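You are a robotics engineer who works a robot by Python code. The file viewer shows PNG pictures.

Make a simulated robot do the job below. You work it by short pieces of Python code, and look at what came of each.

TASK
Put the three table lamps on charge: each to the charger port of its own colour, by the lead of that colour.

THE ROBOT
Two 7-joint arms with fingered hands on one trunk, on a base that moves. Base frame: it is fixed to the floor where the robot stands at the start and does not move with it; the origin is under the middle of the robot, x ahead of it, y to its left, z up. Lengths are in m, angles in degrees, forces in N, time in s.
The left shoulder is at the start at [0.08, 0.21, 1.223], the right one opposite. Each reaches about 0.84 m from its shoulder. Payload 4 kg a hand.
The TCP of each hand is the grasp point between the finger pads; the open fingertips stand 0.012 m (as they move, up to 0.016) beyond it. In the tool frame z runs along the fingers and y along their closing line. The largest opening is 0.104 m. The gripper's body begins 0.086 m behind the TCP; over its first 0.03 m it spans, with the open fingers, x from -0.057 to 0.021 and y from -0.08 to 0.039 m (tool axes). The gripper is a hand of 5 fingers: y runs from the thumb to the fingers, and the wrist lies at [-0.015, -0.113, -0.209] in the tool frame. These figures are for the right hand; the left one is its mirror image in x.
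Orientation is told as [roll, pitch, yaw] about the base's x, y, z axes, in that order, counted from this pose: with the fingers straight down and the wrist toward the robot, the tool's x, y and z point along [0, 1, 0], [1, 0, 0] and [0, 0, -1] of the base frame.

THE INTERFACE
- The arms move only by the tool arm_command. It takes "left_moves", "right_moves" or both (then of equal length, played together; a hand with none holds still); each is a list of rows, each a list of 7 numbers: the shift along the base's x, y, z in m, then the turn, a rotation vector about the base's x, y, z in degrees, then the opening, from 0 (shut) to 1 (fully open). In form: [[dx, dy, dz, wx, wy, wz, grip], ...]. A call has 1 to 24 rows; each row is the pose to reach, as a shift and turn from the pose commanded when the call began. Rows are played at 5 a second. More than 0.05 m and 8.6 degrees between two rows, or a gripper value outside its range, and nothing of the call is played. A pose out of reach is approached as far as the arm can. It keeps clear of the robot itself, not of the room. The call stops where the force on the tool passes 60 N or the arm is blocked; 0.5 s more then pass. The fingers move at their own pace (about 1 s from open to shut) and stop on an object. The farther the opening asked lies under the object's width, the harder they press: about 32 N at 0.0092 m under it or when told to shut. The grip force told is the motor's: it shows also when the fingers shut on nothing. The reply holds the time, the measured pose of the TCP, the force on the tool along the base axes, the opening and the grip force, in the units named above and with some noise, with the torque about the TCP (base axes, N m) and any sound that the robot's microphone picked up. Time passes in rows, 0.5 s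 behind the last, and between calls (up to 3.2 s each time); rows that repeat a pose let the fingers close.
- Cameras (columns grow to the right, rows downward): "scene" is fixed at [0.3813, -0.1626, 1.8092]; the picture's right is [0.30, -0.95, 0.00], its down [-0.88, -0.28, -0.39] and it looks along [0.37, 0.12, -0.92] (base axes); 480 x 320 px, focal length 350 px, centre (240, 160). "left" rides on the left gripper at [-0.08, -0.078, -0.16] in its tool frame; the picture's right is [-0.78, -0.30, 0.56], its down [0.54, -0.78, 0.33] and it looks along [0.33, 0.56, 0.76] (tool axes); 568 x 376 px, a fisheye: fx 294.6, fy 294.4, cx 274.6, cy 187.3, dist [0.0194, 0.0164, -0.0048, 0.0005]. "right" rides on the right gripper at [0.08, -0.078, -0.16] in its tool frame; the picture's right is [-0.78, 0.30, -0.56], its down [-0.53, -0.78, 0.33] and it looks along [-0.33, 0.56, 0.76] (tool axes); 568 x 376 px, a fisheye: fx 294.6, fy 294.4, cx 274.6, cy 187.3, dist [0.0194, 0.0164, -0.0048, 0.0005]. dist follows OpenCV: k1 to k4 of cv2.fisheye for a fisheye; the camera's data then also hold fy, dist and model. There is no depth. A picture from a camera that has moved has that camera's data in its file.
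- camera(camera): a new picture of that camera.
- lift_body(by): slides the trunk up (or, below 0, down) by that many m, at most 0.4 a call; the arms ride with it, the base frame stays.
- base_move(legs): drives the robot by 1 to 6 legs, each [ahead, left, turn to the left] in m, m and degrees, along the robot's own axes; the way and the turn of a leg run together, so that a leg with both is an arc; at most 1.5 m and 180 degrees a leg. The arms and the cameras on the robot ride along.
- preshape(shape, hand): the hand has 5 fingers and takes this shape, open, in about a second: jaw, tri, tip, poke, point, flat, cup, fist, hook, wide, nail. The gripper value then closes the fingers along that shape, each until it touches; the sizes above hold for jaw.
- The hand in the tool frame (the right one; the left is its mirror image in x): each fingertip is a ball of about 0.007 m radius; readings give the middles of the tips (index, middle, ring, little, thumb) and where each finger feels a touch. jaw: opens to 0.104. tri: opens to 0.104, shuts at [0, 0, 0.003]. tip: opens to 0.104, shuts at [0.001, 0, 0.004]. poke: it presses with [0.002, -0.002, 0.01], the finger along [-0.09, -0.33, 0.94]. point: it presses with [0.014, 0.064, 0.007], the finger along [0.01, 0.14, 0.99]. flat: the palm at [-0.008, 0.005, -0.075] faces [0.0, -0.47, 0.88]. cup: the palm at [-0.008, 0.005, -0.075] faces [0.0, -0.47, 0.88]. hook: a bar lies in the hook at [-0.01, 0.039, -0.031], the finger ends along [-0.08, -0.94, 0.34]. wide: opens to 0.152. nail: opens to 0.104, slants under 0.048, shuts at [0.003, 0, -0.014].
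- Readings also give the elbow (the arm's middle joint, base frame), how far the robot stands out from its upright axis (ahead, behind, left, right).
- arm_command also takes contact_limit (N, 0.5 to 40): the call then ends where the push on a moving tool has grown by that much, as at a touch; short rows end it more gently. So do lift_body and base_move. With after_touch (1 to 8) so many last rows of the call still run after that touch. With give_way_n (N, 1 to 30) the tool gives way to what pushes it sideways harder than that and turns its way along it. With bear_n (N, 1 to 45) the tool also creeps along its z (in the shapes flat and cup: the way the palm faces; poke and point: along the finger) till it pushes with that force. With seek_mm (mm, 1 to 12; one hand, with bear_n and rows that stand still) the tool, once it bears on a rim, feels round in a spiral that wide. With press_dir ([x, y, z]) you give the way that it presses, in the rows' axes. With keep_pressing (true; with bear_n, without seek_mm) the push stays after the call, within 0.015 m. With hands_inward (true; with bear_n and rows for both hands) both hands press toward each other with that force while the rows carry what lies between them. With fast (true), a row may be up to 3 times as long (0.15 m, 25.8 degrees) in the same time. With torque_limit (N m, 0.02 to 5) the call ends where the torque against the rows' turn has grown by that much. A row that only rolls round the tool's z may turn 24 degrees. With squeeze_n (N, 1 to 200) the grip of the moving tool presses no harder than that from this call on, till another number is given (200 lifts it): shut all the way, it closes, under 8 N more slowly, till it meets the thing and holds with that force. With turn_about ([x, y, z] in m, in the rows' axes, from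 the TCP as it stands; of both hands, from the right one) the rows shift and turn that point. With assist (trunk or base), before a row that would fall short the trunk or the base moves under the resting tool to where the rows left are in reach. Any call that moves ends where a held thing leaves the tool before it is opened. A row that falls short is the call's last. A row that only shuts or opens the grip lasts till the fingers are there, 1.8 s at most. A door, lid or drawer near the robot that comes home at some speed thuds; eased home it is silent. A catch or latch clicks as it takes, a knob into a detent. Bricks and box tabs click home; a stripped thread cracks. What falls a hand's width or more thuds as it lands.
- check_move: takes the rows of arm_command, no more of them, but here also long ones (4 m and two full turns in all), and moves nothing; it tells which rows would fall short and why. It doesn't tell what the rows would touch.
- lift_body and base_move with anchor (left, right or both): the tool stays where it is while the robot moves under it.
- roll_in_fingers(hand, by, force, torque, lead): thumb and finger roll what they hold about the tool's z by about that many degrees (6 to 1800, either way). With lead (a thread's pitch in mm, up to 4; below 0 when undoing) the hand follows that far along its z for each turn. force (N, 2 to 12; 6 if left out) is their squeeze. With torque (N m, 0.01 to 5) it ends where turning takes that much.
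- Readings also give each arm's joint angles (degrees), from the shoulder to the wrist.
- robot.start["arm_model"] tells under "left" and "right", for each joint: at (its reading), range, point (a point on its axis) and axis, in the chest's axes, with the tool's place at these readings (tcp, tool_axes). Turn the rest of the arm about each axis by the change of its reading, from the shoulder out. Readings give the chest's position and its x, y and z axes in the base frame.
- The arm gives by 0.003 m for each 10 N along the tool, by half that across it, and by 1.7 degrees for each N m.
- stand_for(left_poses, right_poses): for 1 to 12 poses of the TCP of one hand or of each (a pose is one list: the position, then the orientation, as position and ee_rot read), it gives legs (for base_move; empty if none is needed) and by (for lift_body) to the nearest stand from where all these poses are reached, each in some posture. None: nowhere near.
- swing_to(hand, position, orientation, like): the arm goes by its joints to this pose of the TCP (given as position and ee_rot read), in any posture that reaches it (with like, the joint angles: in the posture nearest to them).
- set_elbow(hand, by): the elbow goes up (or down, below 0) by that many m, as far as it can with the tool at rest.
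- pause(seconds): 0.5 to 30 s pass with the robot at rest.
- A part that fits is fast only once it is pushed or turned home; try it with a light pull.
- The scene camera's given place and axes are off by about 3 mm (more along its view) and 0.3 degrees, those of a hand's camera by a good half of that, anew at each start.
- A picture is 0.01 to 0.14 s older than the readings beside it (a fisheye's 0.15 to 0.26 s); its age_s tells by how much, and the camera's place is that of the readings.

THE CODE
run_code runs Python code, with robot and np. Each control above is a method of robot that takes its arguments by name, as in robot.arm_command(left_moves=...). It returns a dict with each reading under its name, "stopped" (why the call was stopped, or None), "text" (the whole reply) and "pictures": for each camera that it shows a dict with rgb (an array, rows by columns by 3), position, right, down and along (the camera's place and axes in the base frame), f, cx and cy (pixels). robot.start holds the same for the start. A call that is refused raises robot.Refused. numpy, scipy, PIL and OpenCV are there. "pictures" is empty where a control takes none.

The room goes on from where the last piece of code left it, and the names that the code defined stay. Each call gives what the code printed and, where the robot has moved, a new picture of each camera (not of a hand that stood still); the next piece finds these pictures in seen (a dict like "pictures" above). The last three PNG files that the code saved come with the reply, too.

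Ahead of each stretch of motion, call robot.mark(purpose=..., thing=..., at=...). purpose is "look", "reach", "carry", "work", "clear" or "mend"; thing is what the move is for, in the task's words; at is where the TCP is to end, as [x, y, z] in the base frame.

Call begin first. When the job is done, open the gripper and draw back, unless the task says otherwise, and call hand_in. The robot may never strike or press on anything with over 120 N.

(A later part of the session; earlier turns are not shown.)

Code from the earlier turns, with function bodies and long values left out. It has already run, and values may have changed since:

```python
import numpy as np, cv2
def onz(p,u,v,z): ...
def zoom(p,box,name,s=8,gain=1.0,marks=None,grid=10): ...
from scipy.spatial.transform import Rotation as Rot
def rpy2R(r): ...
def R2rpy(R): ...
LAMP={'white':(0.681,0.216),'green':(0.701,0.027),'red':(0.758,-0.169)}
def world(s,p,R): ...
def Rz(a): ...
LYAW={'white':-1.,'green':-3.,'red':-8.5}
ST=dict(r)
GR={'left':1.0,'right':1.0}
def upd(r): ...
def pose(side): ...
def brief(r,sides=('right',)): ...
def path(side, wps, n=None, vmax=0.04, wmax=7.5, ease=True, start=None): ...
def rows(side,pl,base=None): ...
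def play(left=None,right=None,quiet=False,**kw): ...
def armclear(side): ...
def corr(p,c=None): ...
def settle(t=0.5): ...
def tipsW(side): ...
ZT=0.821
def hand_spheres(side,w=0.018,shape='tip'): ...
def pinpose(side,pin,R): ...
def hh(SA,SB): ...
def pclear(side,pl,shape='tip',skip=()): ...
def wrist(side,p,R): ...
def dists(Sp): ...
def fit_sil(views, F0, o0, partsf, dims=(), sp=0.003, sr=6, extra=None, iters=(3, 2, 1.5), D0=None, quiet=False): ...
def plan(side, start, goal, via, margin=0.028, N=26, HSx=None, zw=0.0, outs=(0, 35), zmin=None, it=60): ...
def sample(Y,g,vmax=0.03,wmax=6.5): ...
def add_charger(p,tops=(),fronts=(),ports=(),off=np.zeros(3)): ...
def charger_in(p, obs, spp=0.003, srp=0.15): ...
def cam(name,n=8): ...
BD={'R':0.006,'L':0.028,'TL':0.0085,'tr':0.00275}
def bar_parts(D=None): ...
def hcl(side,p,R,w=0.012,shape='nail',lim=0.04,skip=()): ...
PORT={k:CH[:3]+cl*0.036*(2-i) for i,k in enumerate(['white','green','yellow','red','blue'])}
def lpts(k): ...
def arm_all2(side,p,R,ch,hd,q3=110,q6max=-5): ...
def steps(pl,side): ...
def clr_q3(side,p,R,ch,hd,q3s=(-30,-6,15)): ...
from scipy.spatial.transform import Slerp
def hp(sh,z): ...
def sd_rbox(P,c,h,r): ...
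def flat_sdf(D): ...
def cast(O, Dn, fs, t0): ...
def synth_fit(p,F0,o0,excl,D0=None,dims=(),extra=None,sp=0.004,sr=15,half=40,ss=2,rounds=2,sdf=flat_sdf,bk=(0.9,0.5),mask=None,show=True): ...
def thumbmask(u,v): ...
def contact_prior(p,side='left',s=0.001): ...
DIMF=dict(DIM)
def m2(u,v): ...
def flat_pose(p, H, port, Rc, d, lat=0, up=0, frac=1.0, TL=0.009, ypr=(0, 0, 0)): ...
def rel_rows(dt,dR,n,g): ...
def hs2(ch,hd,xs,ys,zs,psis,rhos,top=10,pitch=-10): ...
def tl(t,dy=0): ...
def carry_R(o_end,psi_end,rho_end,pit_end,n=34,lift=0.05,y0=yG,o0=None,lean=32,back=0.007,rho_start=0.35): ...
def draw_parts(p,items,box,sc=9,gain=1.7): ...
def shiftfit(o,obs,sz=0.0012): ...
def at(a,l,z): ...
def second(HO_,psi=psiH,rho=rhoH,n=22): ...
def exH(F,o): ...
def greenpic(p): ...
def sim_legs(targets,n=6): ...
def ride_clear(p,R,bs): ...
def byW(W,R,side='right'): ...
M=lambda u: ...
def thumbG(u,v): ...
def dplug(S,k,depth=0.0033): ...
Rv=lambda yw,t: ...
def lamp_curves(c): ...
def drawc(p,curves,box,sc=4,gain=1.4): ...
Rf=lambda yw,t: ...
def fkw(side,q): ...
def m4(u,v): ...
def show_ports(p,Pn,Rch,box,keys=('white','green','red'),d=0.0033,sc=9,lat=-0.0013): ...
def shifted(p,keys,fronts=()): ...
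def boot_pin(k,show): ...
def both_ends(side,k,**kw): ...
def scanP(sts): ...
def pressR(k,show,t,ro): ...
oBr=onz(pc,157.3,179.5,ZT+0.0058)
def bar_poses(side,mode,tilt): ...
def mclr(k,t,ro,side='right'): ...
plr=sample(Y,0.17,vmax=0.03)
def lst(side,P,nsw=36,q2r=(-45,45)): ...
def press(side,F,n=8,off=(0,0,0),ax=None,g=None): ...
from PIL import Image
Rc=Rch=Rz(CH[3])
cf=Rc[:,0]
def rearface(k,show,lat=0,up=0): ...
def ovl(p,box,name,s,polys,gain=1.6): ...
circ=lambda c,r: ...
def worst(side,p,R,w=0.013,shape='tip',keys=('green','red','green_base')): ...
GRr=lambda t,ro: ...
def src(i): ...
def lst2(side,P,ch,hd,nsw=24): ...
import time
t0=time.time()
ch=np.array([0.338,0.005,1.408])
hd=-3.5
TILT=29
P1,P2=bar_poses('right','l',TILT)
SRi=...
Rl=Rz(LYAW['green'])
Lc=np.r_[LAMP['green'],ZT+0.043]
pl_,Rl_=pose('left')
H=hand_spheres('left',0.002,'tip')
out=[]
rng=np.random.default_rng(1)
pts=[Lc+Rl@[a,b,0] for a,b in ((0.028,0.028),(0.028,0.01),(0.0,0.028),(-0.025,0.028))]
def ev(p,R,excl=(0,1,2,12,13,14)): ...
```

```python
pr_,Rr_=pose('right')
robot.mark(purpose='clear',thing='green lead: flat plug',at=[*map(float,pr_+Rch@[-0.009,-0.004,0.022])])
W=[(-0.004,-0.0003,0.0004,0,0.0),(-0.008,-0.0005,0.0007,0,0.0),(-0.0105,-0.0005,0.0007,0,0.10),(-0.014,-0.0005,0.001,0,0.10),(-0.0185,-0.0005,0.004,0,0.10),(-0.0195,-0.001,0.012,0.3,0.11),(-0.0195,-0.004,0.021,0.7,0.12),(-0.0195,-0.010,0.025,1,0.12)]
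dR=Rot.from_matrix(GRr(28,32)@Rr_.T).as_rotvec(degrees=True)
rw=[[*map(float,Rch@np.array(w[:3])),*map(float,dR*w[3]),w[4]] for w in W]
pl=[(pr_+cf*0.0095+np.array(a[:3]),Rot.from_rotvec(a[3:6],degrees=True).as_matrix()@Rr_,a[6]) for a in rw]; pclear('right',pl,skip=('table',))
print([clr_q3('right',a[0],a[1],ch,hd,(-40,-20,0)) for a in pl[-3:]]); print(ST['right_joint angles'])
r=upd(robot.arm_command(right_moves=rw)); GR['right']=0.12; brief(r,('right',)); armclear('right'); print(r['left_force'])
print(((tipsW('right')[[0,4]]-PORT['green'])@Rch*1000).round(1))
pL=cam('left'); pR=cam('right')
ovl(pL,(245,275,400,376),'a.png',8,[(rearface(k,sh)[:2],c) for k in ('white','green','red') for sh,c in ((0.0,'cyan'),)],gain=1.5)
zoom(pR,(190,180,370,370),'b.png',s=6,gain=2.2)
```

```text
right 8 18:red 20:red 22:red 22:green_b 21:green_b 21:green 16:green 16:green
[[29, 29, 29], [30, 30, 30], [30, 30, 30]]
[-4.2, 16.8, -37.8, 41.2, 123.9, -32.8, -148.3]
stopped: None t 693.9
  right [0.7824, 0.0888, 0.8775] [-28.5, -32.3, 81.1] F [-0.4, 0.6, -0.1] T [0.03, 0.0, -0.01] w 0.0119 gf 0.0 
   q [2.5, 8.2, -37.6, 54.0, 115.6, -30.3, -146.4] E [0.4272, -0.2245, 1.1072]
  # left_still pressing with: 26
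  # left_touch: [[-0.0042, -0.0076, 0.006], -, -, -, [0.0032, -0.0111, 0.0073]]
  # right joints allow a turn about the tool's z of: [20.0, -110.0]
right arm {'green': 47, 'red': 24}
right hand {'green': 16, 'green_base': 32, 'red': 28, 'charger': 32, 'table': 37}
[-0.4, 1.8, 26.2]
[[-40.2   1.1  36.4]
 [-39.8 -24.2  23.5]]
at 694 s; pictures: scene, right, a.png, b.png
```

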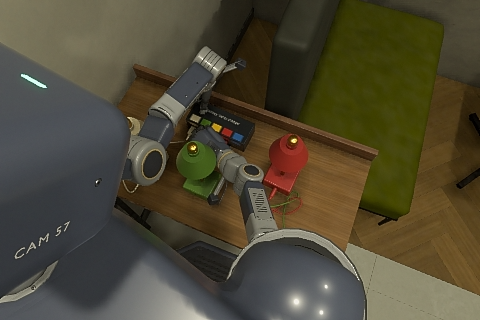

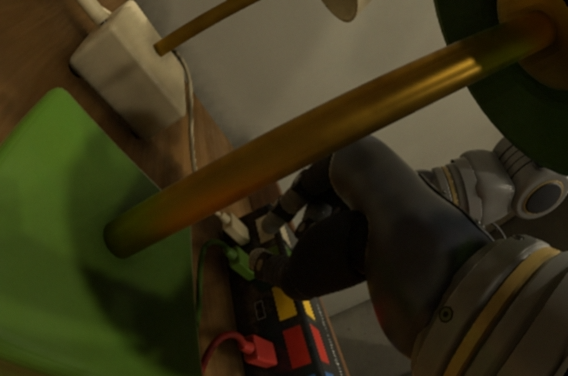

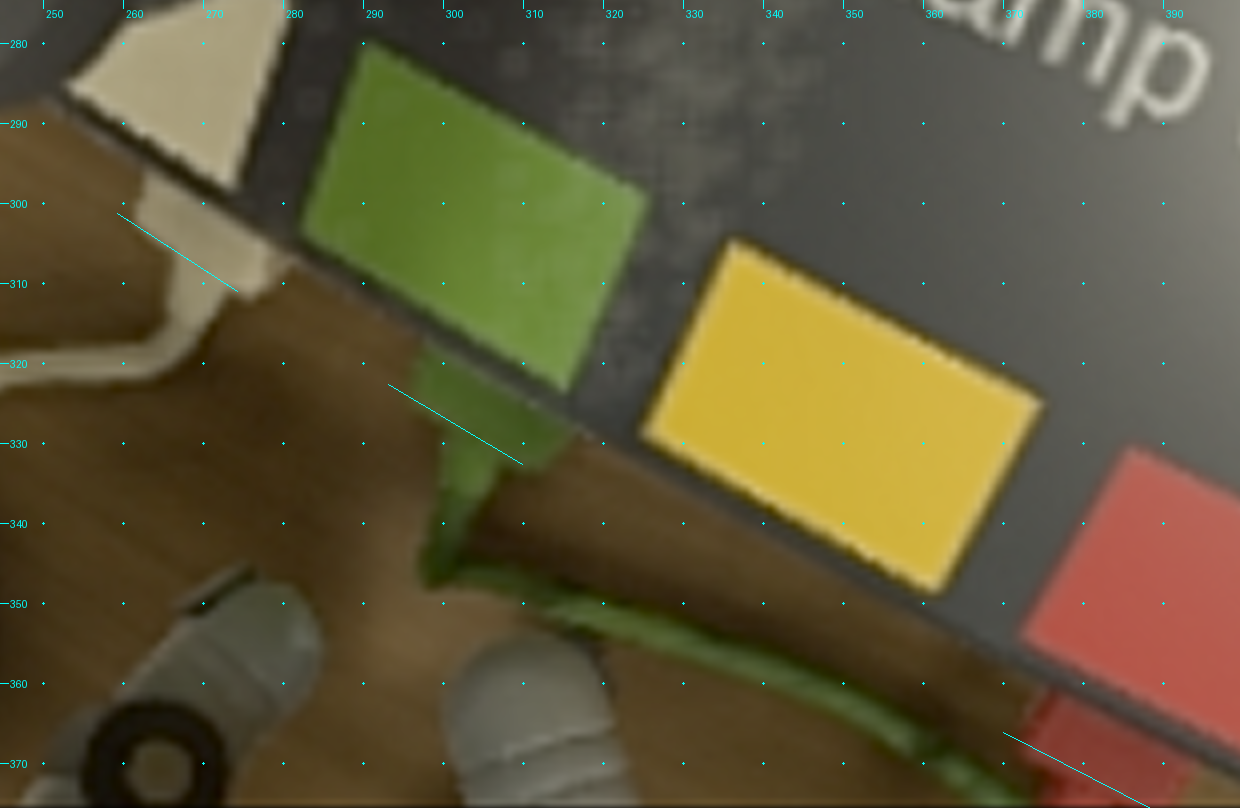

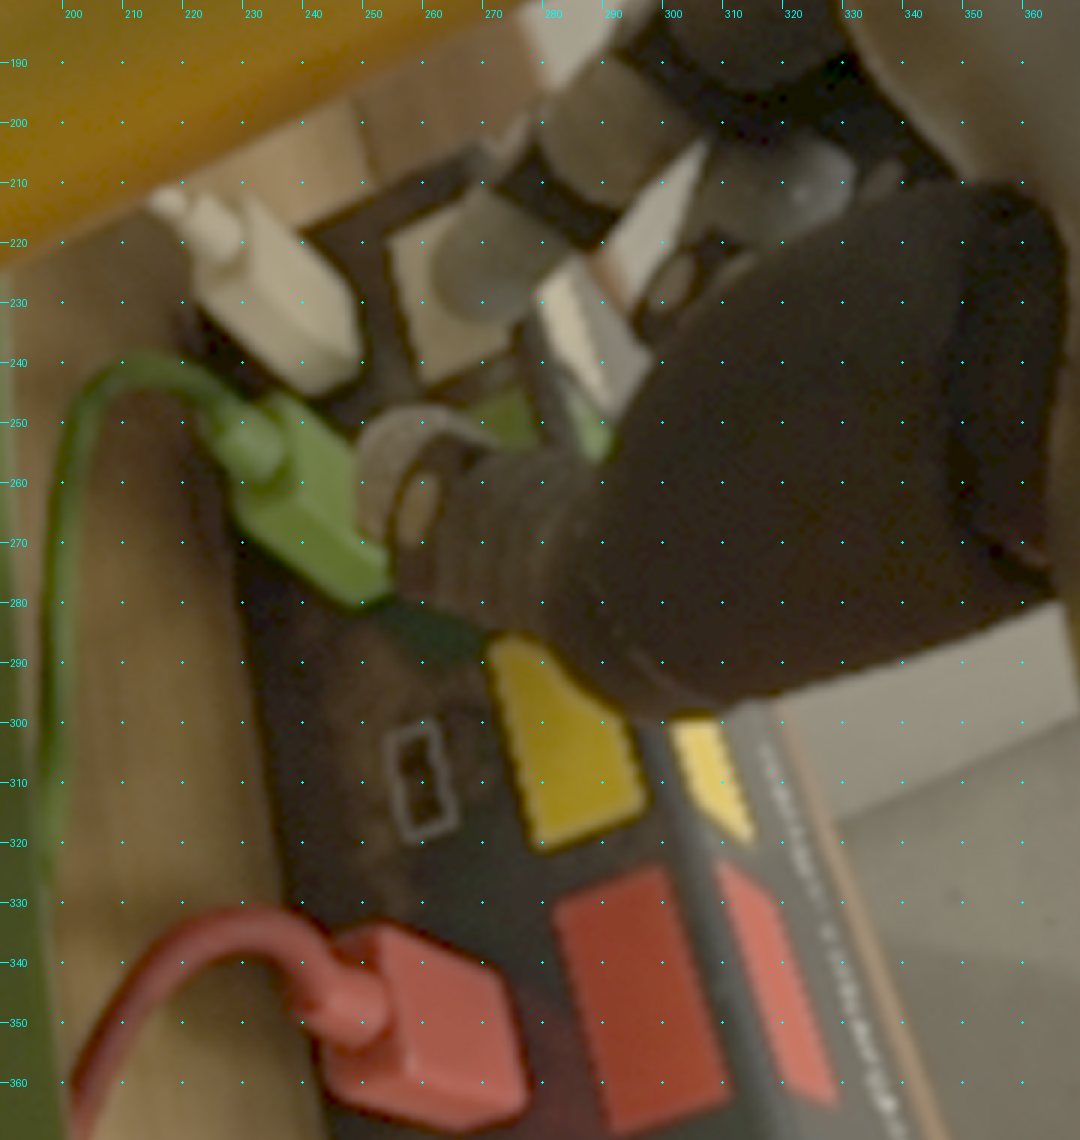

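```python
ch=np.array(ST['chest position']); hd=-3.5
P1,P2=bar_poses('right','l',TILT); pre=(P1[0]+[0,0,0.055],P1[1]); print(pre[0],R2rpy(pre[1]))
HSR=hand_spheres('right',0.014,'tip')
via=[(plr[j][0]+[0,0,dz],plr[j][1]) for j,dz in ((15,0.004),(12,0.0),(9,0.0),(6,0.0))]+[(np.array([0.60,-0.24,0.91]),rpy2R([-22,0,-10]))]
Y=plan('right',pose('right'),pre,via,margin=0.028,HSx=HSR,outs=(0,25),zmin=0.895,N=34,it=30)
plx=sample(Y,0.12,vmax=0.032,wmax=7); pclear('right',plx); steps(plx,'right')
print([clr_q3('right',a[0],a[1],ch,hd,(-38,-10)) for a in plx])
for p,R,g in plx[::2]: print(p.round(3),R2rpy(R).round(),wrist('right',p,R).round(3))
full=plx[1::2]+[(pre[0],pre[1],0.2),(P1[0],P1[1],0.2)]
print(robot.check_move(right_moves=rows('right',full))['text'][:700])
```

```text
[ 0.5495 -0.2442  0.8718] [-29.       0.     -62.1603]
right 27 25:green 26:green 25:green 27:green 31:charger 36:charger 37:red 36:red 37:red 38:red 38:red_bas 39:red 42:red 47:red 52:red 59:red 57:green 46:green 37:green 31:green 28:green 29:green 33:green 40:green 49:green 50:table 40:table
right 27 max step 0.023 7.8
[[28, 28], [32, 32], [40, 40], [54, 54], [70, 70], [69, 69], [74, 74], [83, 83], [95, 95], [109, 109], [125, 125], [142, 142], [146, 146], [142, 142], [138, 138], [132, 132], [126, 126], [119, 119], [113, 113], [107, 107], [103, 103], [99, 99], [96, 96], [94, 94], [94, 94], [94, 94], [96, 96]]
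[0.783 0.076 0.883] [-29. -36.  80.] [ 0.66 -0.11  0.97]
[0.782 0.044 0.894] [-30. -44.  76.] [ 0.644 -0.141  0.951]
[0.775 0.002 0.899] [-30. -50.  69.] [ 0.611 -0.168  0.934]
[ 0.757 -0.035  0.895] [-29. -48.  57.] [ 0.564 -0.169  0.938]
[ 0.734 -0.062  0.897] [-29. -43.  45.] [ 0.521 -0.15   0.958]
[ 0.709 -0.087  0.903] [-29. -37.  32.] [ 0.488 -0.119  0.986]
[ 0.683 -0.111  0.909] [-29. -31.  17.] [ 0.469 -0.086  1.013]
[ 0.655 -0.138  0.909] [-29. -25.   3.] [ 0.468 -0.06   1.034]
[ 0.63  -0.164  0.907] [-28. -19. -11.] [ 0.479 -0.047  1.05 ]
[ 0.608 -0.187  0.907] [-28. -14. -24.] [ 0.499 -0.045  1.065]
[ 0.589 -0.205  0.907] [-28. -10. -35.] [ 0.521 -0.052  1.077]
[ 0.574 -0.22   0.902] [-28.  -6. -45.] [ 0.541 -0.065  1.081]
[ 0.561 -0.233  0.891] [-29.  -3. -54.] [ 0.559 -0.082  1.076]
[ 0.549 -0.244  0.872] [-29.   0. -62.] [ 0.575 -0.103  1.062]
right hand would fall short: row 5, 6, 7, 8, 9, 10, 11, 12, 13, 14, 15 (row 5: the arm would meet the robot's body; short by 0.012 m and 5.0 degrees; another posture of the arm reaches the last pose; with assist the robot looks for a place from which the rows are in reach)
right fingertips at the last pose, as now bent (base frame): [[0.554, -0.256, 0.813], [0.561, -0.233, 0.862], [0.551, -0.235, 0.877], [0.545, -0.237, 0.888], [0.541, -0.232, 0.815]]
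at 694 s; pictures: scene
```

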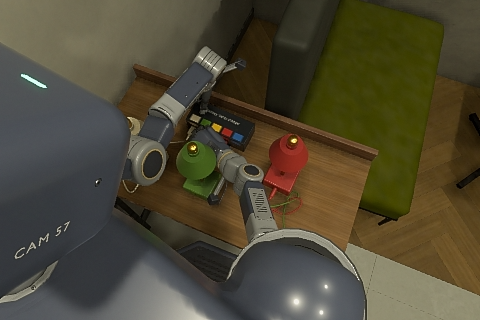

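```python
def wpose(side,W,rpy):
    R=rpy2R(rpy); return np.array(W)-(wrist(side,np.zeros(3),R)),R
wp=[(plr[j][0]+[0,0,dz],plr[j][1]) for j,dz in ((16,0.004),(14,0),(12,0),(10,0),(8,0),(6,0))]+[wpose('right',(0.53,-0.215,1.10),(-20,-3,15)),wpose('right',(0.555,-0.16,1.095),(-25,0,-25)),pre]
for p,R in wp: print(p.round(3),R2rpy(R).round())
full=[(p,R,0.12) for p,R in wp]+[(P1[0],P1[1],0.2)]
print(robot.check_move(right_moves=rows('right',full))['text'][:500])
up=(P1[0]+[0,0,0.04],P1[1]); pre2=(P2[0]-[0.03,0,0],P2[1])
sl=Slerp([0,1],Rot.from_matrix([up[1],pre2[1]]))
car=[(up[0],up[1],0)]+[(*wpose('right',wrist('right',*up)*(1-t)+wrist('right',*pre2)*t,R2rpy(sl(t).as_matrix())),0) for t in (0.25,0.5,0.75,1)]+[(P2[0],P2[1],0)]
print(robot.check_move(right_moves=rows('right',full+car))['text'][:500])
```

```text
[0.768 0.01  0.886] [-37. -25.  83.]
[ 0.758 -0.023  0.9  ] [-40. -30.  80.]
[ 0.736 -0.064  0.914] [-41. -32.  73.]
[ 0.7   -0.102  0.91 ] [-37. -26.  61.]
[ 0.673 -0.135  0.9  ] [-30. -16.  51.]
[ 0.654 -0.184  0.903] [-21.  -8.  42.]
[ 0.665 -0.238  0.904] [-20.  -3.  15.]
[ 0.626 -0.276  0.899] [-25.   0. -25.]
[ 0.549 -0.244  0.872] [-29.   0. -62.]
every row is in reach
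right fingertips at the last pose, as now bent (base frame): [[0.554, -0.256, 0.813], [0.561, -0.233, 0.862], [0.551, -0.235, 0.877], [0.545, -0.237, 0.888], [0.541, -0.232, 0.815]]
right hand would fall short: row 16 (row 16: joint 1, 7 at its end (1 is at the shoulder); short by 0.021 m and 0.0 degrees; another posture of the arm reaches the last pose; with assist the robot looks for a place from which the rows are in reach)
right fingertips at the last pose, as now bent (base frame): [[0.626, 0.063, 0.829], [0.607, 0.048, 0.878], [0.617, 0.044, 0.893], [0.623, 0.043, 0.904], [0.623, 0.036, 0.83]]
at 694 s; pictures: scene
```

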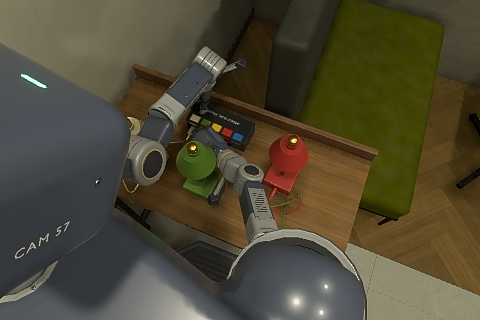

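```python
P1,P2=bar_poses('left','i',2); pre=(P1[0]+[0,0,0.05],P1[1]); print(pre[0],R2rpy(pre[1]),R2rpy(P2[1]))
pl_,Rl_=pose('left')
HN=hand_spheres('left',0.024,'nail')
s1=(np.array([0.855,0.045,0.975]),rpy2R([5,10,25]))
print('preshape room',hcl('left',*s1,w=0.104,lim=0.08),clr_q3('left',*s1,ch,hd,(0,28,50)))
via=[(np.array([0.80,-0.03,1.0]),rpy2R([0,5,5])),(np.array([0.71,-0.09,1.0]),rpy2R([0,0,-20])),(np.array([0.60,-0.19,0.96]),rpy2R([0,0,-50]))]
Y=plan('left',s1,pre,via,margin=0.035,HSx=HN,outs=(-10,10,30),zmin=0.93,N=30,it=25)
pll=sample(Y,[1,0.4,0.22,0.22,0.22],vmax=0.036,wmax=7); pclear('left',pll,'nail'); steps(pll[1:],'left')
print([clr_q3('left',a[0],a[1],ch,hd,(0,28,50)) for a in pll])
for p,R,g in pll[::2]: print(p.round(3),R2rpy(R).round(),wrist('left',p,R).round(3))
up=(P1[0]+[0,0,0.07],P1[1]); pre2=(P2[0]-[0.03,0,0],P2[1])
sl=Slerp([0,1],Rot.from_matrix([up[1],pre2[1]]))
car=[(up[0],up[1],0)]+[(*wpose('left',wrist('left',*up)*(1-t)+wrist('left',*pre2)*t,R2rpy(sl(t).as_matrix())),0) for t in (0.25,0.5,0.75,1)]+[(P2[0],P2[1],0)]
full=[(pl_+[0,0,0.02],Rl_,0),(s1[0],s1[1],0)]+pll[1::2]+[(P1[0],P1[1],0.2)]+car
wait=(np.array([0.57,-0.46,0.95]),rpy2R([0,15,15]))
fr=[(p,R,0.12) for p,R in wp[:6]]+[(np.array([0.622,-0.311,0.914]),rpy2R([0,10,19]),0.12),(wait[0],wait[1],0.12)]
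N=len(full)+4; print(N)
fl=[(pl_,Rl_,0)]*4+full; fr=fr+[fr[-1]]*(N-len(fr))
if N>24: fl=fl[:8]+fl[8+N-24:]; fr=fr[:24]
print(robot.check_move(left_moves=rows('left',fl),right_moves=rows('right',fr))['text'][:700])
```

```text
[ 0.5594 -0.2389  0.8637] [ -2.      -0.     -62.1603] [-2.  0. 83.]
preshape room {'green': 65} [43, 41, 49]
left 16 57:green 48:green 40:green 34:green 32:green 36:green 35:green 35:red 39:red 51:red 59:red 63:red 69:red 80:red 66:table 49:table
left 15 max step 0.152 32.2
[[42, 44, 53], [44, 48, 59], [51, 57, 66], [62, 68, 77], [78, 84, 90], [98, 102, 105], [117, 119, 120], [131, 132, 133], [140, 141, 141], [142, 143, 143], [138, 141, 141], [133, 137, 138], [129, 135, 137], [126, 134, 136], [124, 133, 140], [122, 133, 143]]
[0.84  0.03  0.979] [ 5.  9. 21.] [ 0.768 -0.002  1.204]
[0.802 0.001 0.987] [ 6.  7. 12.] [ 0.718 -0.022  1.209]
[ 0.752 -0.029  0.996] [5. 3. 1.] [ 0.65  -0.035  1.212]
[ 0.692 -0.064  1.   ] [  4.  -1. -13.] [ 0.578 -0.038  1.208]
[ 0.639 -0.109  0.989] [  2.  -3. -28.] [ 0.533 -0.044  1.193]
[ 0.602 -0.159  0.958] [  0.  -2. -42.] [ 0.521 -0.066  1.162]
[ 0.58  -0.199  0.918] [ -1.  -1. -52.] [ 0.523 -0.094  1.124]
[ 0.565 -0.227  0.881] [ -2.  -0. -59.] [ 0.525 -0.118  1.089]
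21
every row is in reach
left fingertips at the last pose, as now bent (base frame): [[0.609, 0.039, 0.818], [0.596, 0.047, 0.865], [0.579, 0.045, 0.874], [0.568, 0.046, 0.88], [0.598, 0.041, 0.814]]
right fingertips at the last pose, as now bent (base frame): [[0.581, -0.456, 0.943], [0.581, -0.466, 0.996], [0.584, -0.482, 1.005], [0.588, -0.492, 1.012], [0.557, -0.464, 0.951]]
at 694 s; pictures: scene
```

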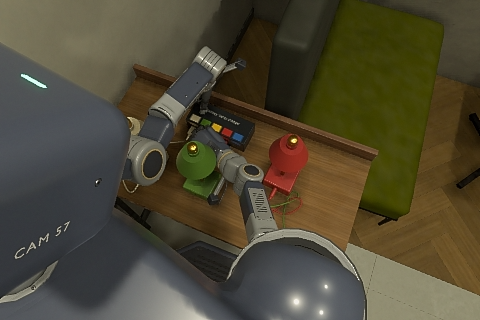

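```python
w0=(np.array([0.778,0.048,0.884]),rpy2R([-33,-31,82]))
wpr=[w0]+[(p+[0,0,0.003],R) for p,R in wp[:6]]+[(np.array([0.622,-0.311,0.917]),rpy2R([0,10,19]))]
plR=path('right',[(p,R,0.12) for p,R in wpr],vmax=0.034,wmax=7); pclear('right',plR); steps(plR,'right')
print([clr_q3('right',a[0],a[1],ch,hd,(-38,-10)) for a in plR])
N=len(plR)
plL=path('left',[(pl_+[0,0,0.016],Rl_,0),(np.array([0.872,0.09,0.935]),rpy2R([9,17,41]),0),(s1[0],s1[1],0)],n=N); pclear('left',plL); steps(plL,'left')
print([clr_q3('left',a[0],a[1],ch,hd,(10,28,50)) for a in plL[::2]])
print([int(hh(world(hand_spheres('left',0.01,'tip'),*a[:2]),world(HSR,*b[:2]))[0]*1000) for a,b in zip(plL,plR)])
print(robot.check_move(left_moves=rows('left',plL),right_moves=rows('right',plR))['text'][:200])
```

```text
right 19 23:red 22:red 20:red 23:red 25:green 27:red 27:red 27:red 28:red 30:red 27:red 27:red 34:red 46:red 58:red 65:red 74:red 82:table 83:table
right 19 max step 0.032 7.5
[[26, 26], [25, 25], [26, 26], [36, 36], [58, 58], [87, 87], [118, 118], None, None, None, None, None, None, None, None, [198, 198], [202, 202], [208, 208], [213, 213]]
left 19 -2:charger 2:charger 8:charger 15:charger 22:charger 30:charger 37:charger 44:charger 50:charger 56:charger 62:charger 67:charger 71:charger 75:charger 78:charger 81:charger 83:charger 84:charger 86:charger
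left 19 max step 0.01 2.0
[[49, 39, 35], [51, 40, 37], [49, 40, 38], [45, 37, 38], [42, 36, 39], [41, 36, 42], [41, 38, 45], [41, 39, 47], [41, 40, 48], [41, 41, 49]]
[68, 80, 95, 112, 131, 148, 170, 193, 210, 223, 238, 254, 262, 271, 279, 283, 288, 293, 299]
every row is in reach
left fingertips at the last pose, as now bent (base frame): [[0.844, 0.035, 0.965], [0.854, 0.049, 1.011], [0.845, 0.062, 1.022], [0.841, 0.071, 1.03], [0.839, 0.045, 0.962]]
rig
at 694 s; pictures: scene
```

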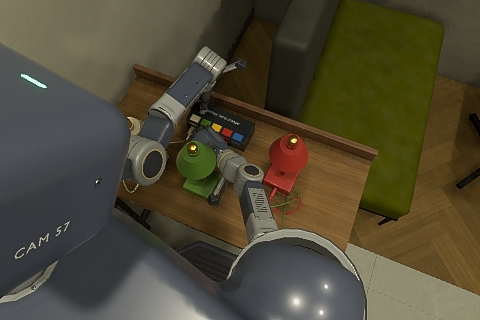

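```python
bl=(pl_-[0,0,0.011],Rl_)
plL=[(pl_+[0,0,-0.003],Rl_,0),(pl_+[0,0,0.005],Rl_,0)]+path('left',[(np.array([0.875,0.105,0.915]),rpy2R([9.5,18,44]),0),(s1[0],s1[1],0)],n=N-2,start=(pl_+[0,0,0.005],Rl_,0),ease=False)
robot.mark(purpose='clear',thing='charger and its three flat plugs (both hands)',at=[0.622,-0.311,0.917])
r=upd(robot.arm_command(left_moves=rows('left',plL,bl),right_moves=rows('right',plR))); GR['left']=0; GR['right']=0.12; brief(r,('left','right')); armclear('left')
pL=cam('left'); pR=cam('right'); pS=cam('scene')
Image.fromarray(pL['rgb']).resize((1136,752),Image.LANCZOS).save('a.png')
zoom(pR,(60,0,420,260),'b.png',s=4,gain=1.5,grid=20)
zoom(pS,(110,80,330,250),'c.png',s=6,gain=1.4,grid=20)
```

```text
stopped: None t 698.7
  left [0.8506, 0.041, 0.9742] [5.8, 10.1, 25.2] F [0.3, -1.3, -0.3] T [0.01, 0.0, -0.01] w 0.0001 gf 16.3 
   q [-40.8, 28.1, 21.7, 73.1, -33.4, -84.7, 45.4] E [0.514, 0.1166, 1.1304]
  right [0.6232, -0.31, 0.9159] [0.3, 10.0, 19.2] F [-0.4, 0.5, -1.6] T [0.02, 0.04, 0.01] w 0.0118 gf 0.0 
   q [34.3, -14.0, 3.8, 104.3, 25.0, -77.6, -63.3] E [0.331, -0.1502, 1.1204]
  # left joints allow a turn about the tool's z of: [150.0, -70.0]
  # right joints allow a turn about the tool's z of: [50.0, -70.0]
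left arm {'green': 48}
left hand {}
at 706 s; pictures: scene, right, left, a.png, b.png, c.png
```

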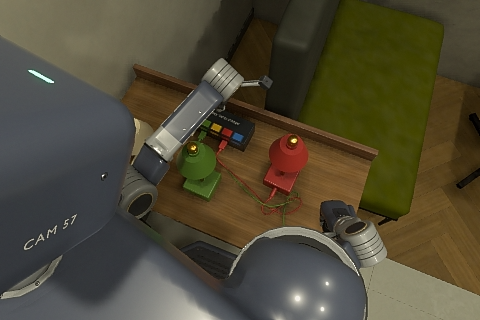

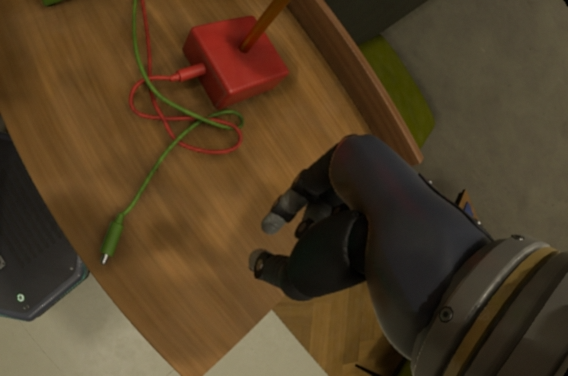

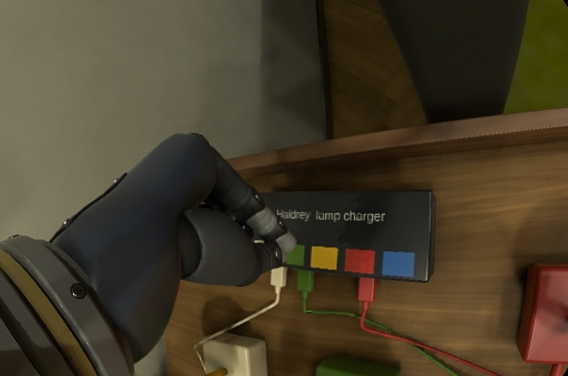

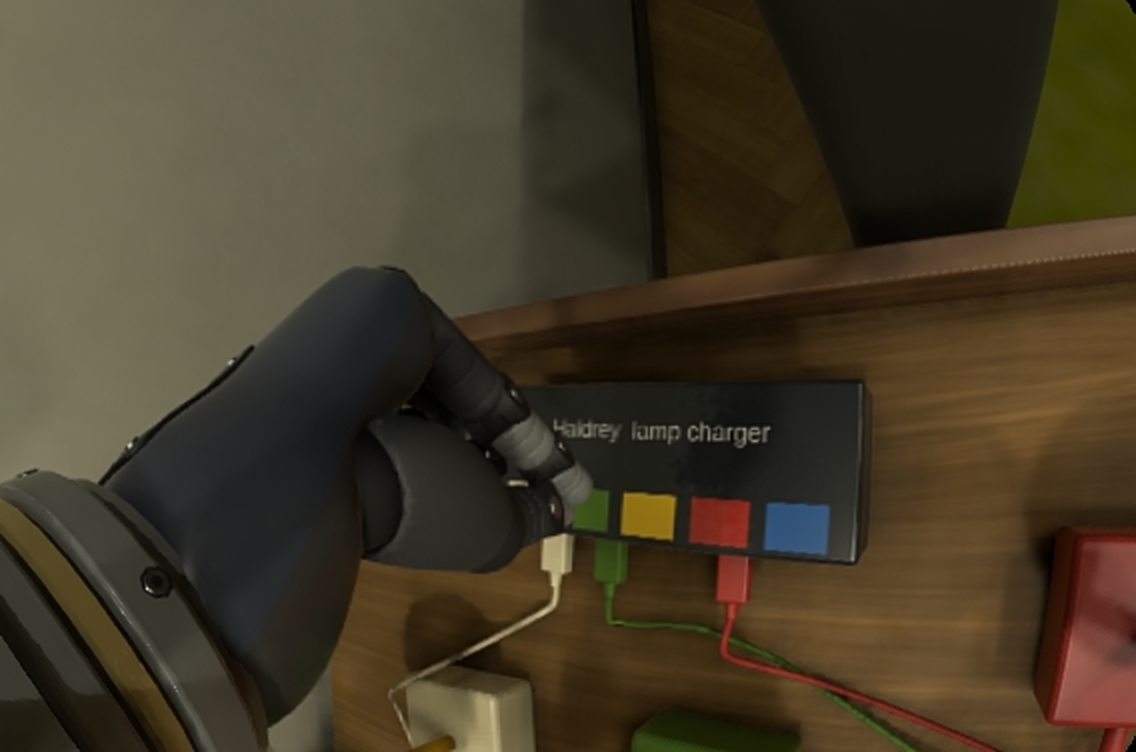

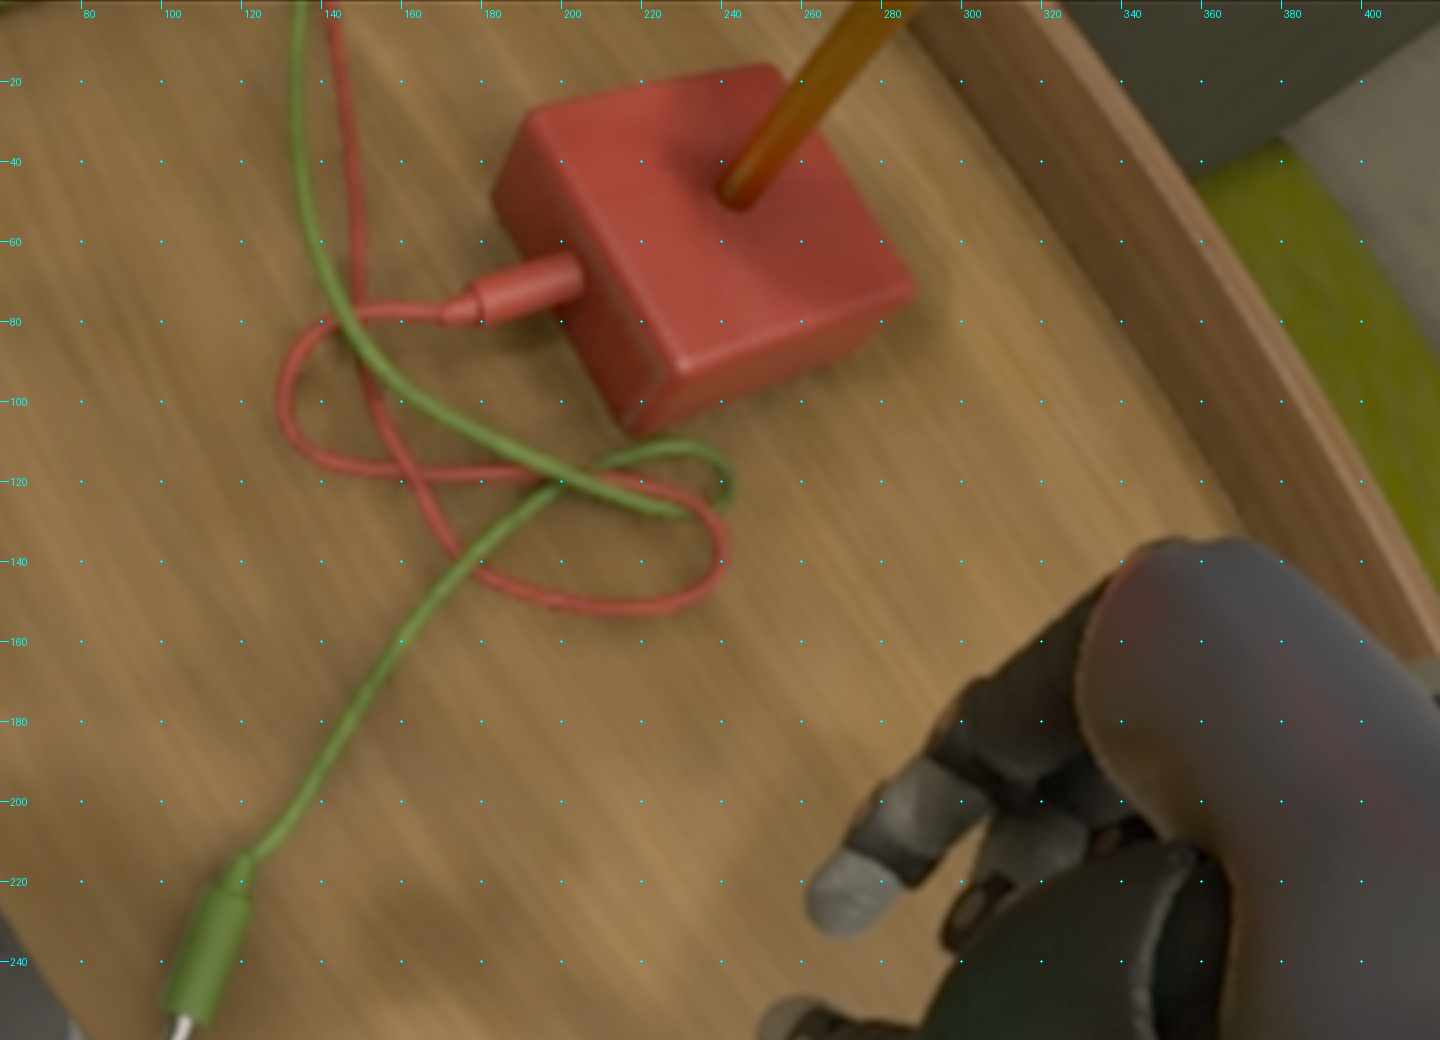

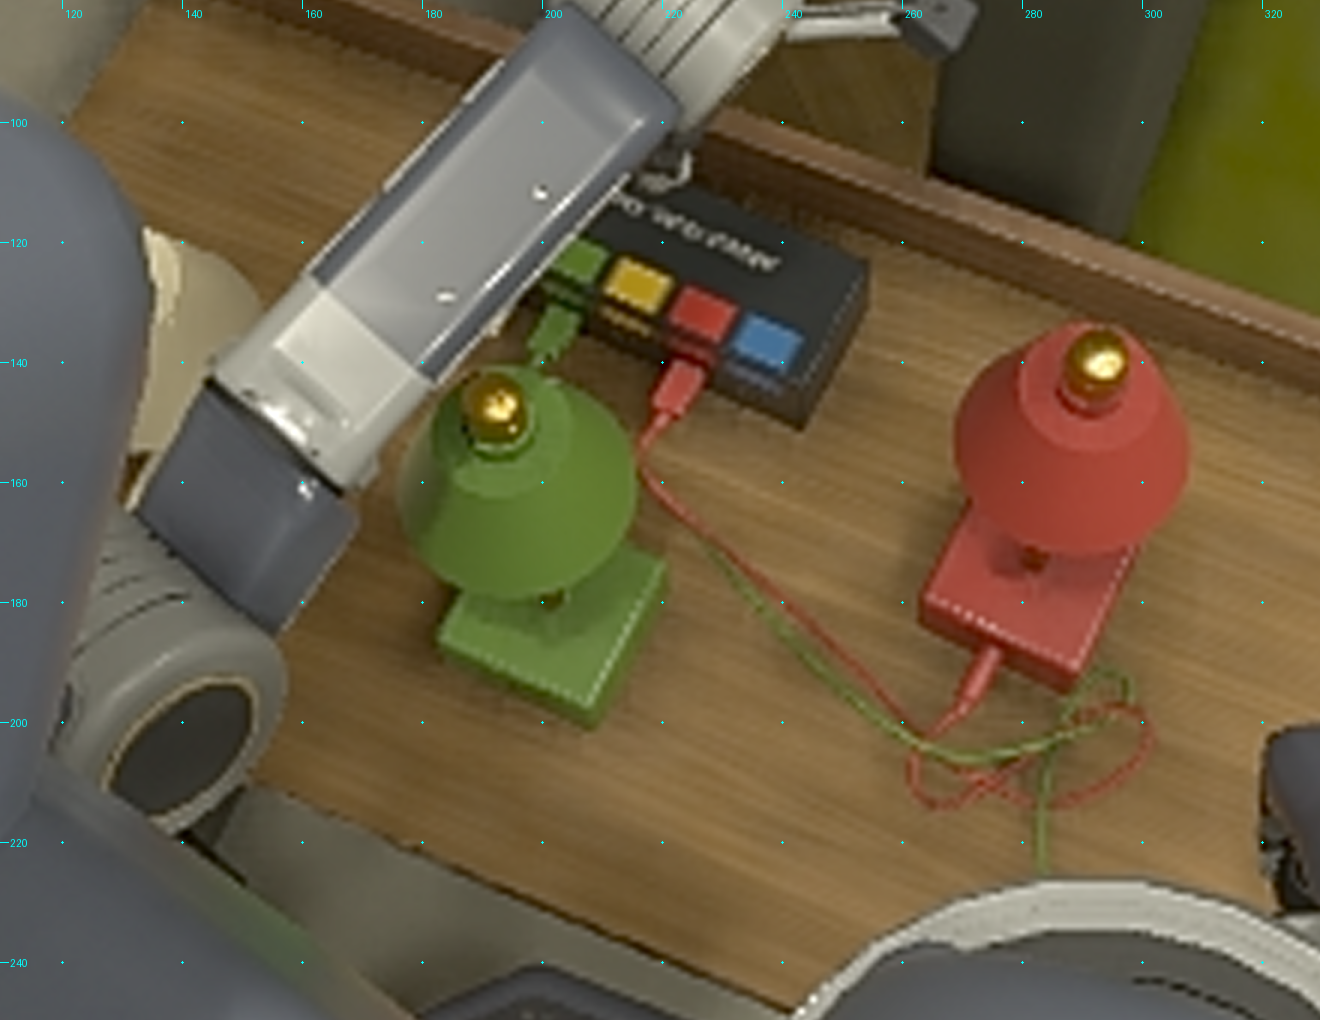

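```python
pc=corr(pR)
a=onz(pc,104,263,ZT+0.0058); b=onz(pc,117,224,ZT+0.0058); yB=np.degrees(np.arctan2(a[1]-b[1],a[0]-b[0])); o0=onz(pc,106.5,254,ZT+0.0058); print(o0,yB,oBr)
F,o,D,ims=fit_sil([(pR,('body',),())],Rz(yB),o0,bar_parts,D0=BD,sp=0.004,sr=8,extra=lambda F,o:np.r_[(o[2]-ZT-0.006)/0.0005,F[2,0]/0.02,F[2,1]/0.01],iters=(4,3,2,1.5))
yB=np.degrees(np.arctan2(F[1,0],F[0,0])); print(o,yB); oBr=o.copy(); ims[0].save('a.png')
zoom(pL,(240,240,400,340),'b.png',s=8,gain=1.5)
```

```text
[ 0.5407 -0.2472  0.8268] -149.9781456852295 [ 0.5427 -0.2471  0.8268]
d [-0.7  1.3  0.1  0.  -0.1 -2.9] sd [0.3 0.3 0.5 0.6 1.1 0.9] {}
[ 0.54   -0.2459  0.8269] -152.88507765806642
at 706 s; pictures: a.png, b.png
```

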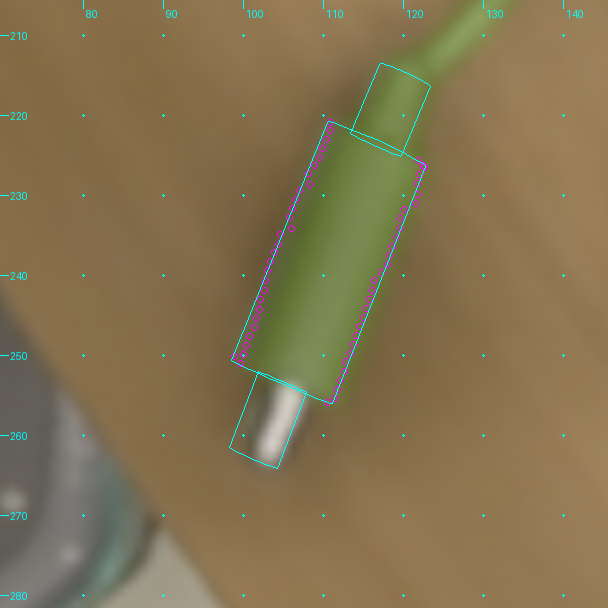

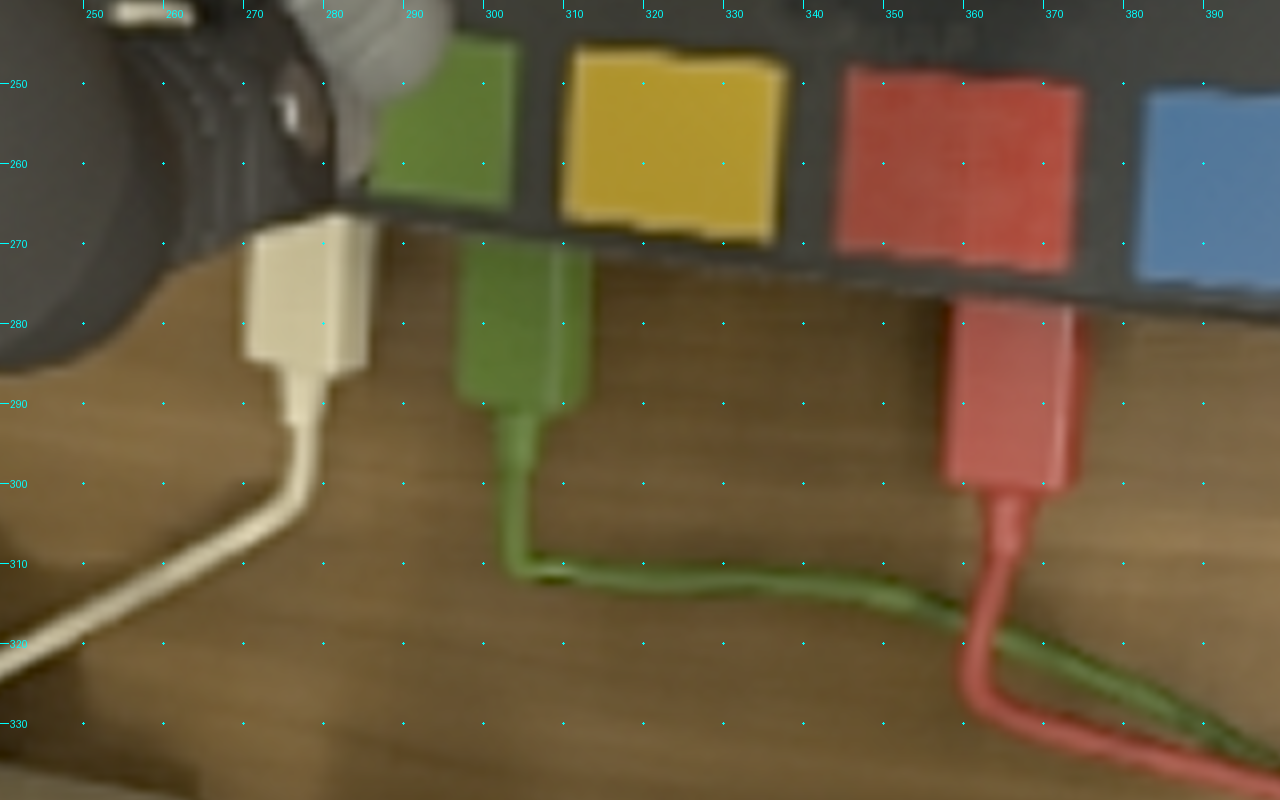

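```python
ob=add_charger(pL,('yellow','red','blue')); Pn,Rn=charger_in(pL,ob,spp=0.005)
W_,T_,L_=DIMF['W'],DIMF['T'],DIMF['L']
polys=[]
for k in ('white','green','red'):
    polys.append((np.array([Pn[k]+Rn@[a,s*W_/2,T_/2] for a,s in ((0,1),(-L_,1),(-L_,-1),(0,-1))]),'cyan'))
ovl(pL,(260,255,385,315),'a.png',11,polys,gain=1.5)
P1,P2=bar_poses('left','i',2); pre=(P1[0]+[0,0,0.05],P1[1])
Y=plan('left',pose('left'),pre,via,margin=0.035,HSx=HN,outs=(-10,10,30),zmin=0.93,N=30,it=25)
pll=sample(Y,[1,0.4,0.22,0.22,0.21,0.21],vmax=0.034,wmax=7); pclear('left',pll,'nail'); steps(pll,'left')
wait=(np.array([0.58,-0.44,0.94]),rpy2R([0,14,18]))
plw=path('right',[(wait[0],wait[1],0.12)],n=7); plw+= [plw[-1]]*(len(pll)-7); steps(plw,'right')
print([int(hh(world(HN,*a[:2]),world(HSR,*b[:2]))[0]*1000) for a,b in zip(pll,plw)])
print(robot.check_move(left_moves=rows('left',pll+[(P1[0],P1[1],0.2)]),right_moves=rows('right',plw+[plw[-1]]))['text'][:200])
```

```text
charger shift [-0.88 -1.58 -0.28 -0.01  0.01 -0.11] sd [0.16 0.27 0.69 0.15 0.15 0.13]
left 16 55:green 48:green 42:green 37:green 33:green 36:green 35:green 34:red 40:red 54:red 61:red 65:red 72:red 83:table 66:table 49:table
left 16 max step 0.037 7.9
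right 16 max step 0.026 0.8
[279, 269, 253, 238, 225, 215, 210, 200, 193, 186, 179, 172, 164, 153, 145, 140]
every row is in reach
left fingertips at the last pose, as now bent (base frame): [[0.553, -0.236, 0.813], [0.565, -0.229, 0.861], [0.577, -0.218, 0.87], [0.587, -0.212, 0.875], [0.56, -0.229, 0.811]]
at 708 s; pictures: scene, a.png
```

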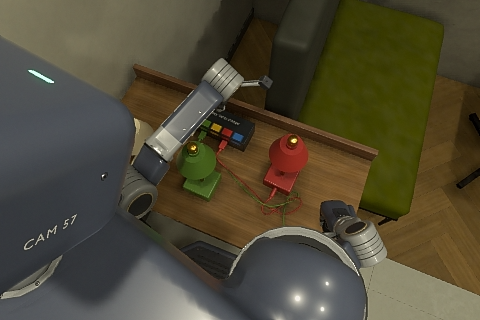

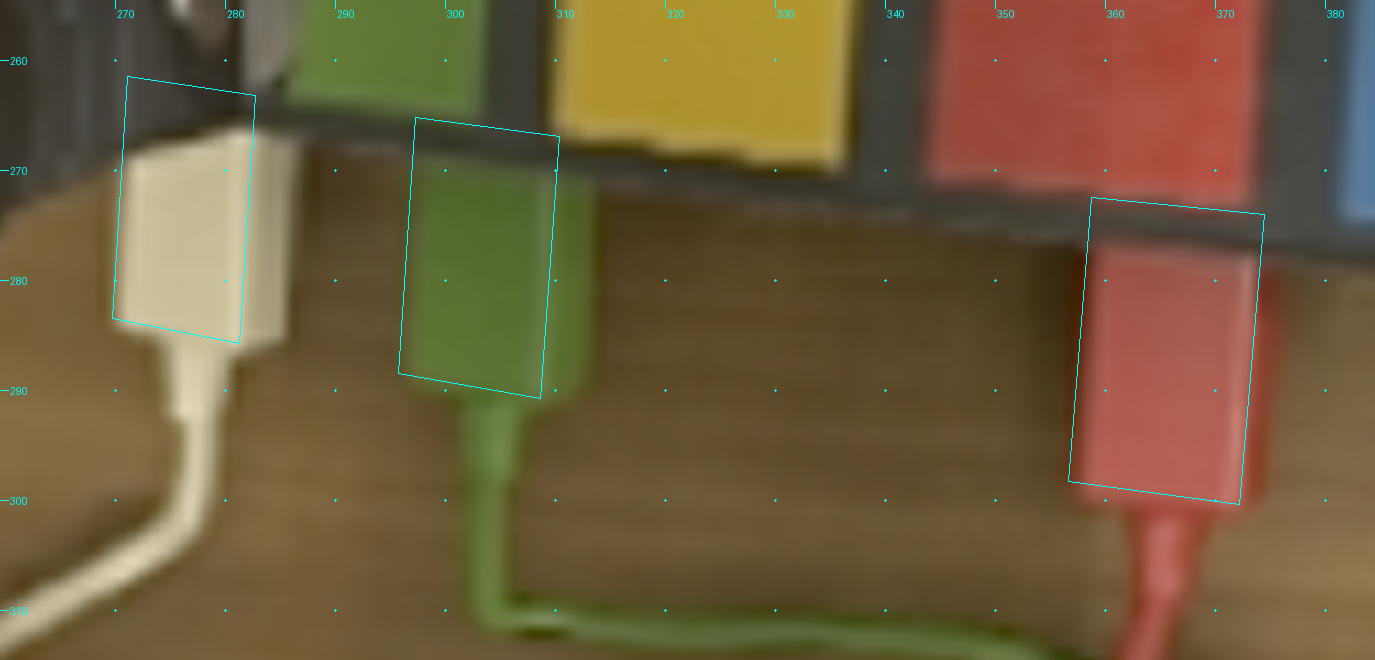

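```python
robot.mark(purpose='reach',thing='green lead, lamp plug',at=[*map(float,P1[0])])
r=upd(robot.preshape(shape='nail',hand='left')); GR['left']=1.0
r=play(left=pll,right=plw); settle(); armclear('left')
p1=cam('left',8)
F,o,D,ims=fit_sil([(p1,('body',),())],Rz(yB),oBr,bar_parts,D0=BD,sp=0.004,sr=8,extra=lambda F,o:np.r_[(o[2]-ZT-0.006)/0.0005,F[2,0]/0.02,F[2,1]/0.01],iters=(6,4,2,1.5))
print(o,np.degrees(np.arctan2(F[1,0],F[0,0])),p1['read'][0]-p1['tool'][0]); ims[0].save('a.png')
Image.fromarray(p1['rgb']).resize((1136,752),Image.LANCZOS).save('b.png')
print(((tipsW('left')-pose('left')[0])@pose('left')[1]).round(4))
```

```text
stopped: None t 713.7
  left [0.5572, -0.2348, 0.8638] [-1.9, 0.3, -62.9] F [-0.4, 0.0, -0.9] T [0.0, -0.01, -0.04] w 0.0217 gf 0.1 
   q [-69.3, 13.1, -1.4, 66.1, -7.4, -42.9, 16.0] E [0.4433, 0.1664, 1.1109]
  right [0.5774, -0.4382, 0.9406] [-0.2, 14.0, 18.0] F [0.0, -0.4, -0.4] T [0.01, 0.01, -0.02] w 0.0118 gf 0.0 
   q [43.2, 2.9, 19.0, 95.9, 22.0, -95.4, -81.3] E [0.4047, -0.2, 1.106]
  # left joints allow a turn about the tool's z of: [100.0, -30.0]
  # right joints allow a turn about the tool's z of: [160.0, -40.0]
left arm {}
left hand {'table': 31}
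d [-1.3 -2.4  0.2 -0.   0.1  0.7] sd [0.5 0.3 0.5 0.6 1.1 0.9] {}
[ 0.5387 -0.2483  0.8271] -152.22714355248428 [-0.0013 -0.0002 -0.0006]
[[-0.0035  0.0189 -0.0142]
 [ 0.0088 -0.0042 -0.0466]
 [ 0.0249 -0.008  -0.0546]
 [ 0.0363 -0.0077 -0.0615]
 [-0.0023 -0.0189 -0.0146]]
at 714 s; pictures: scene, right, left, a.png, b.png
```

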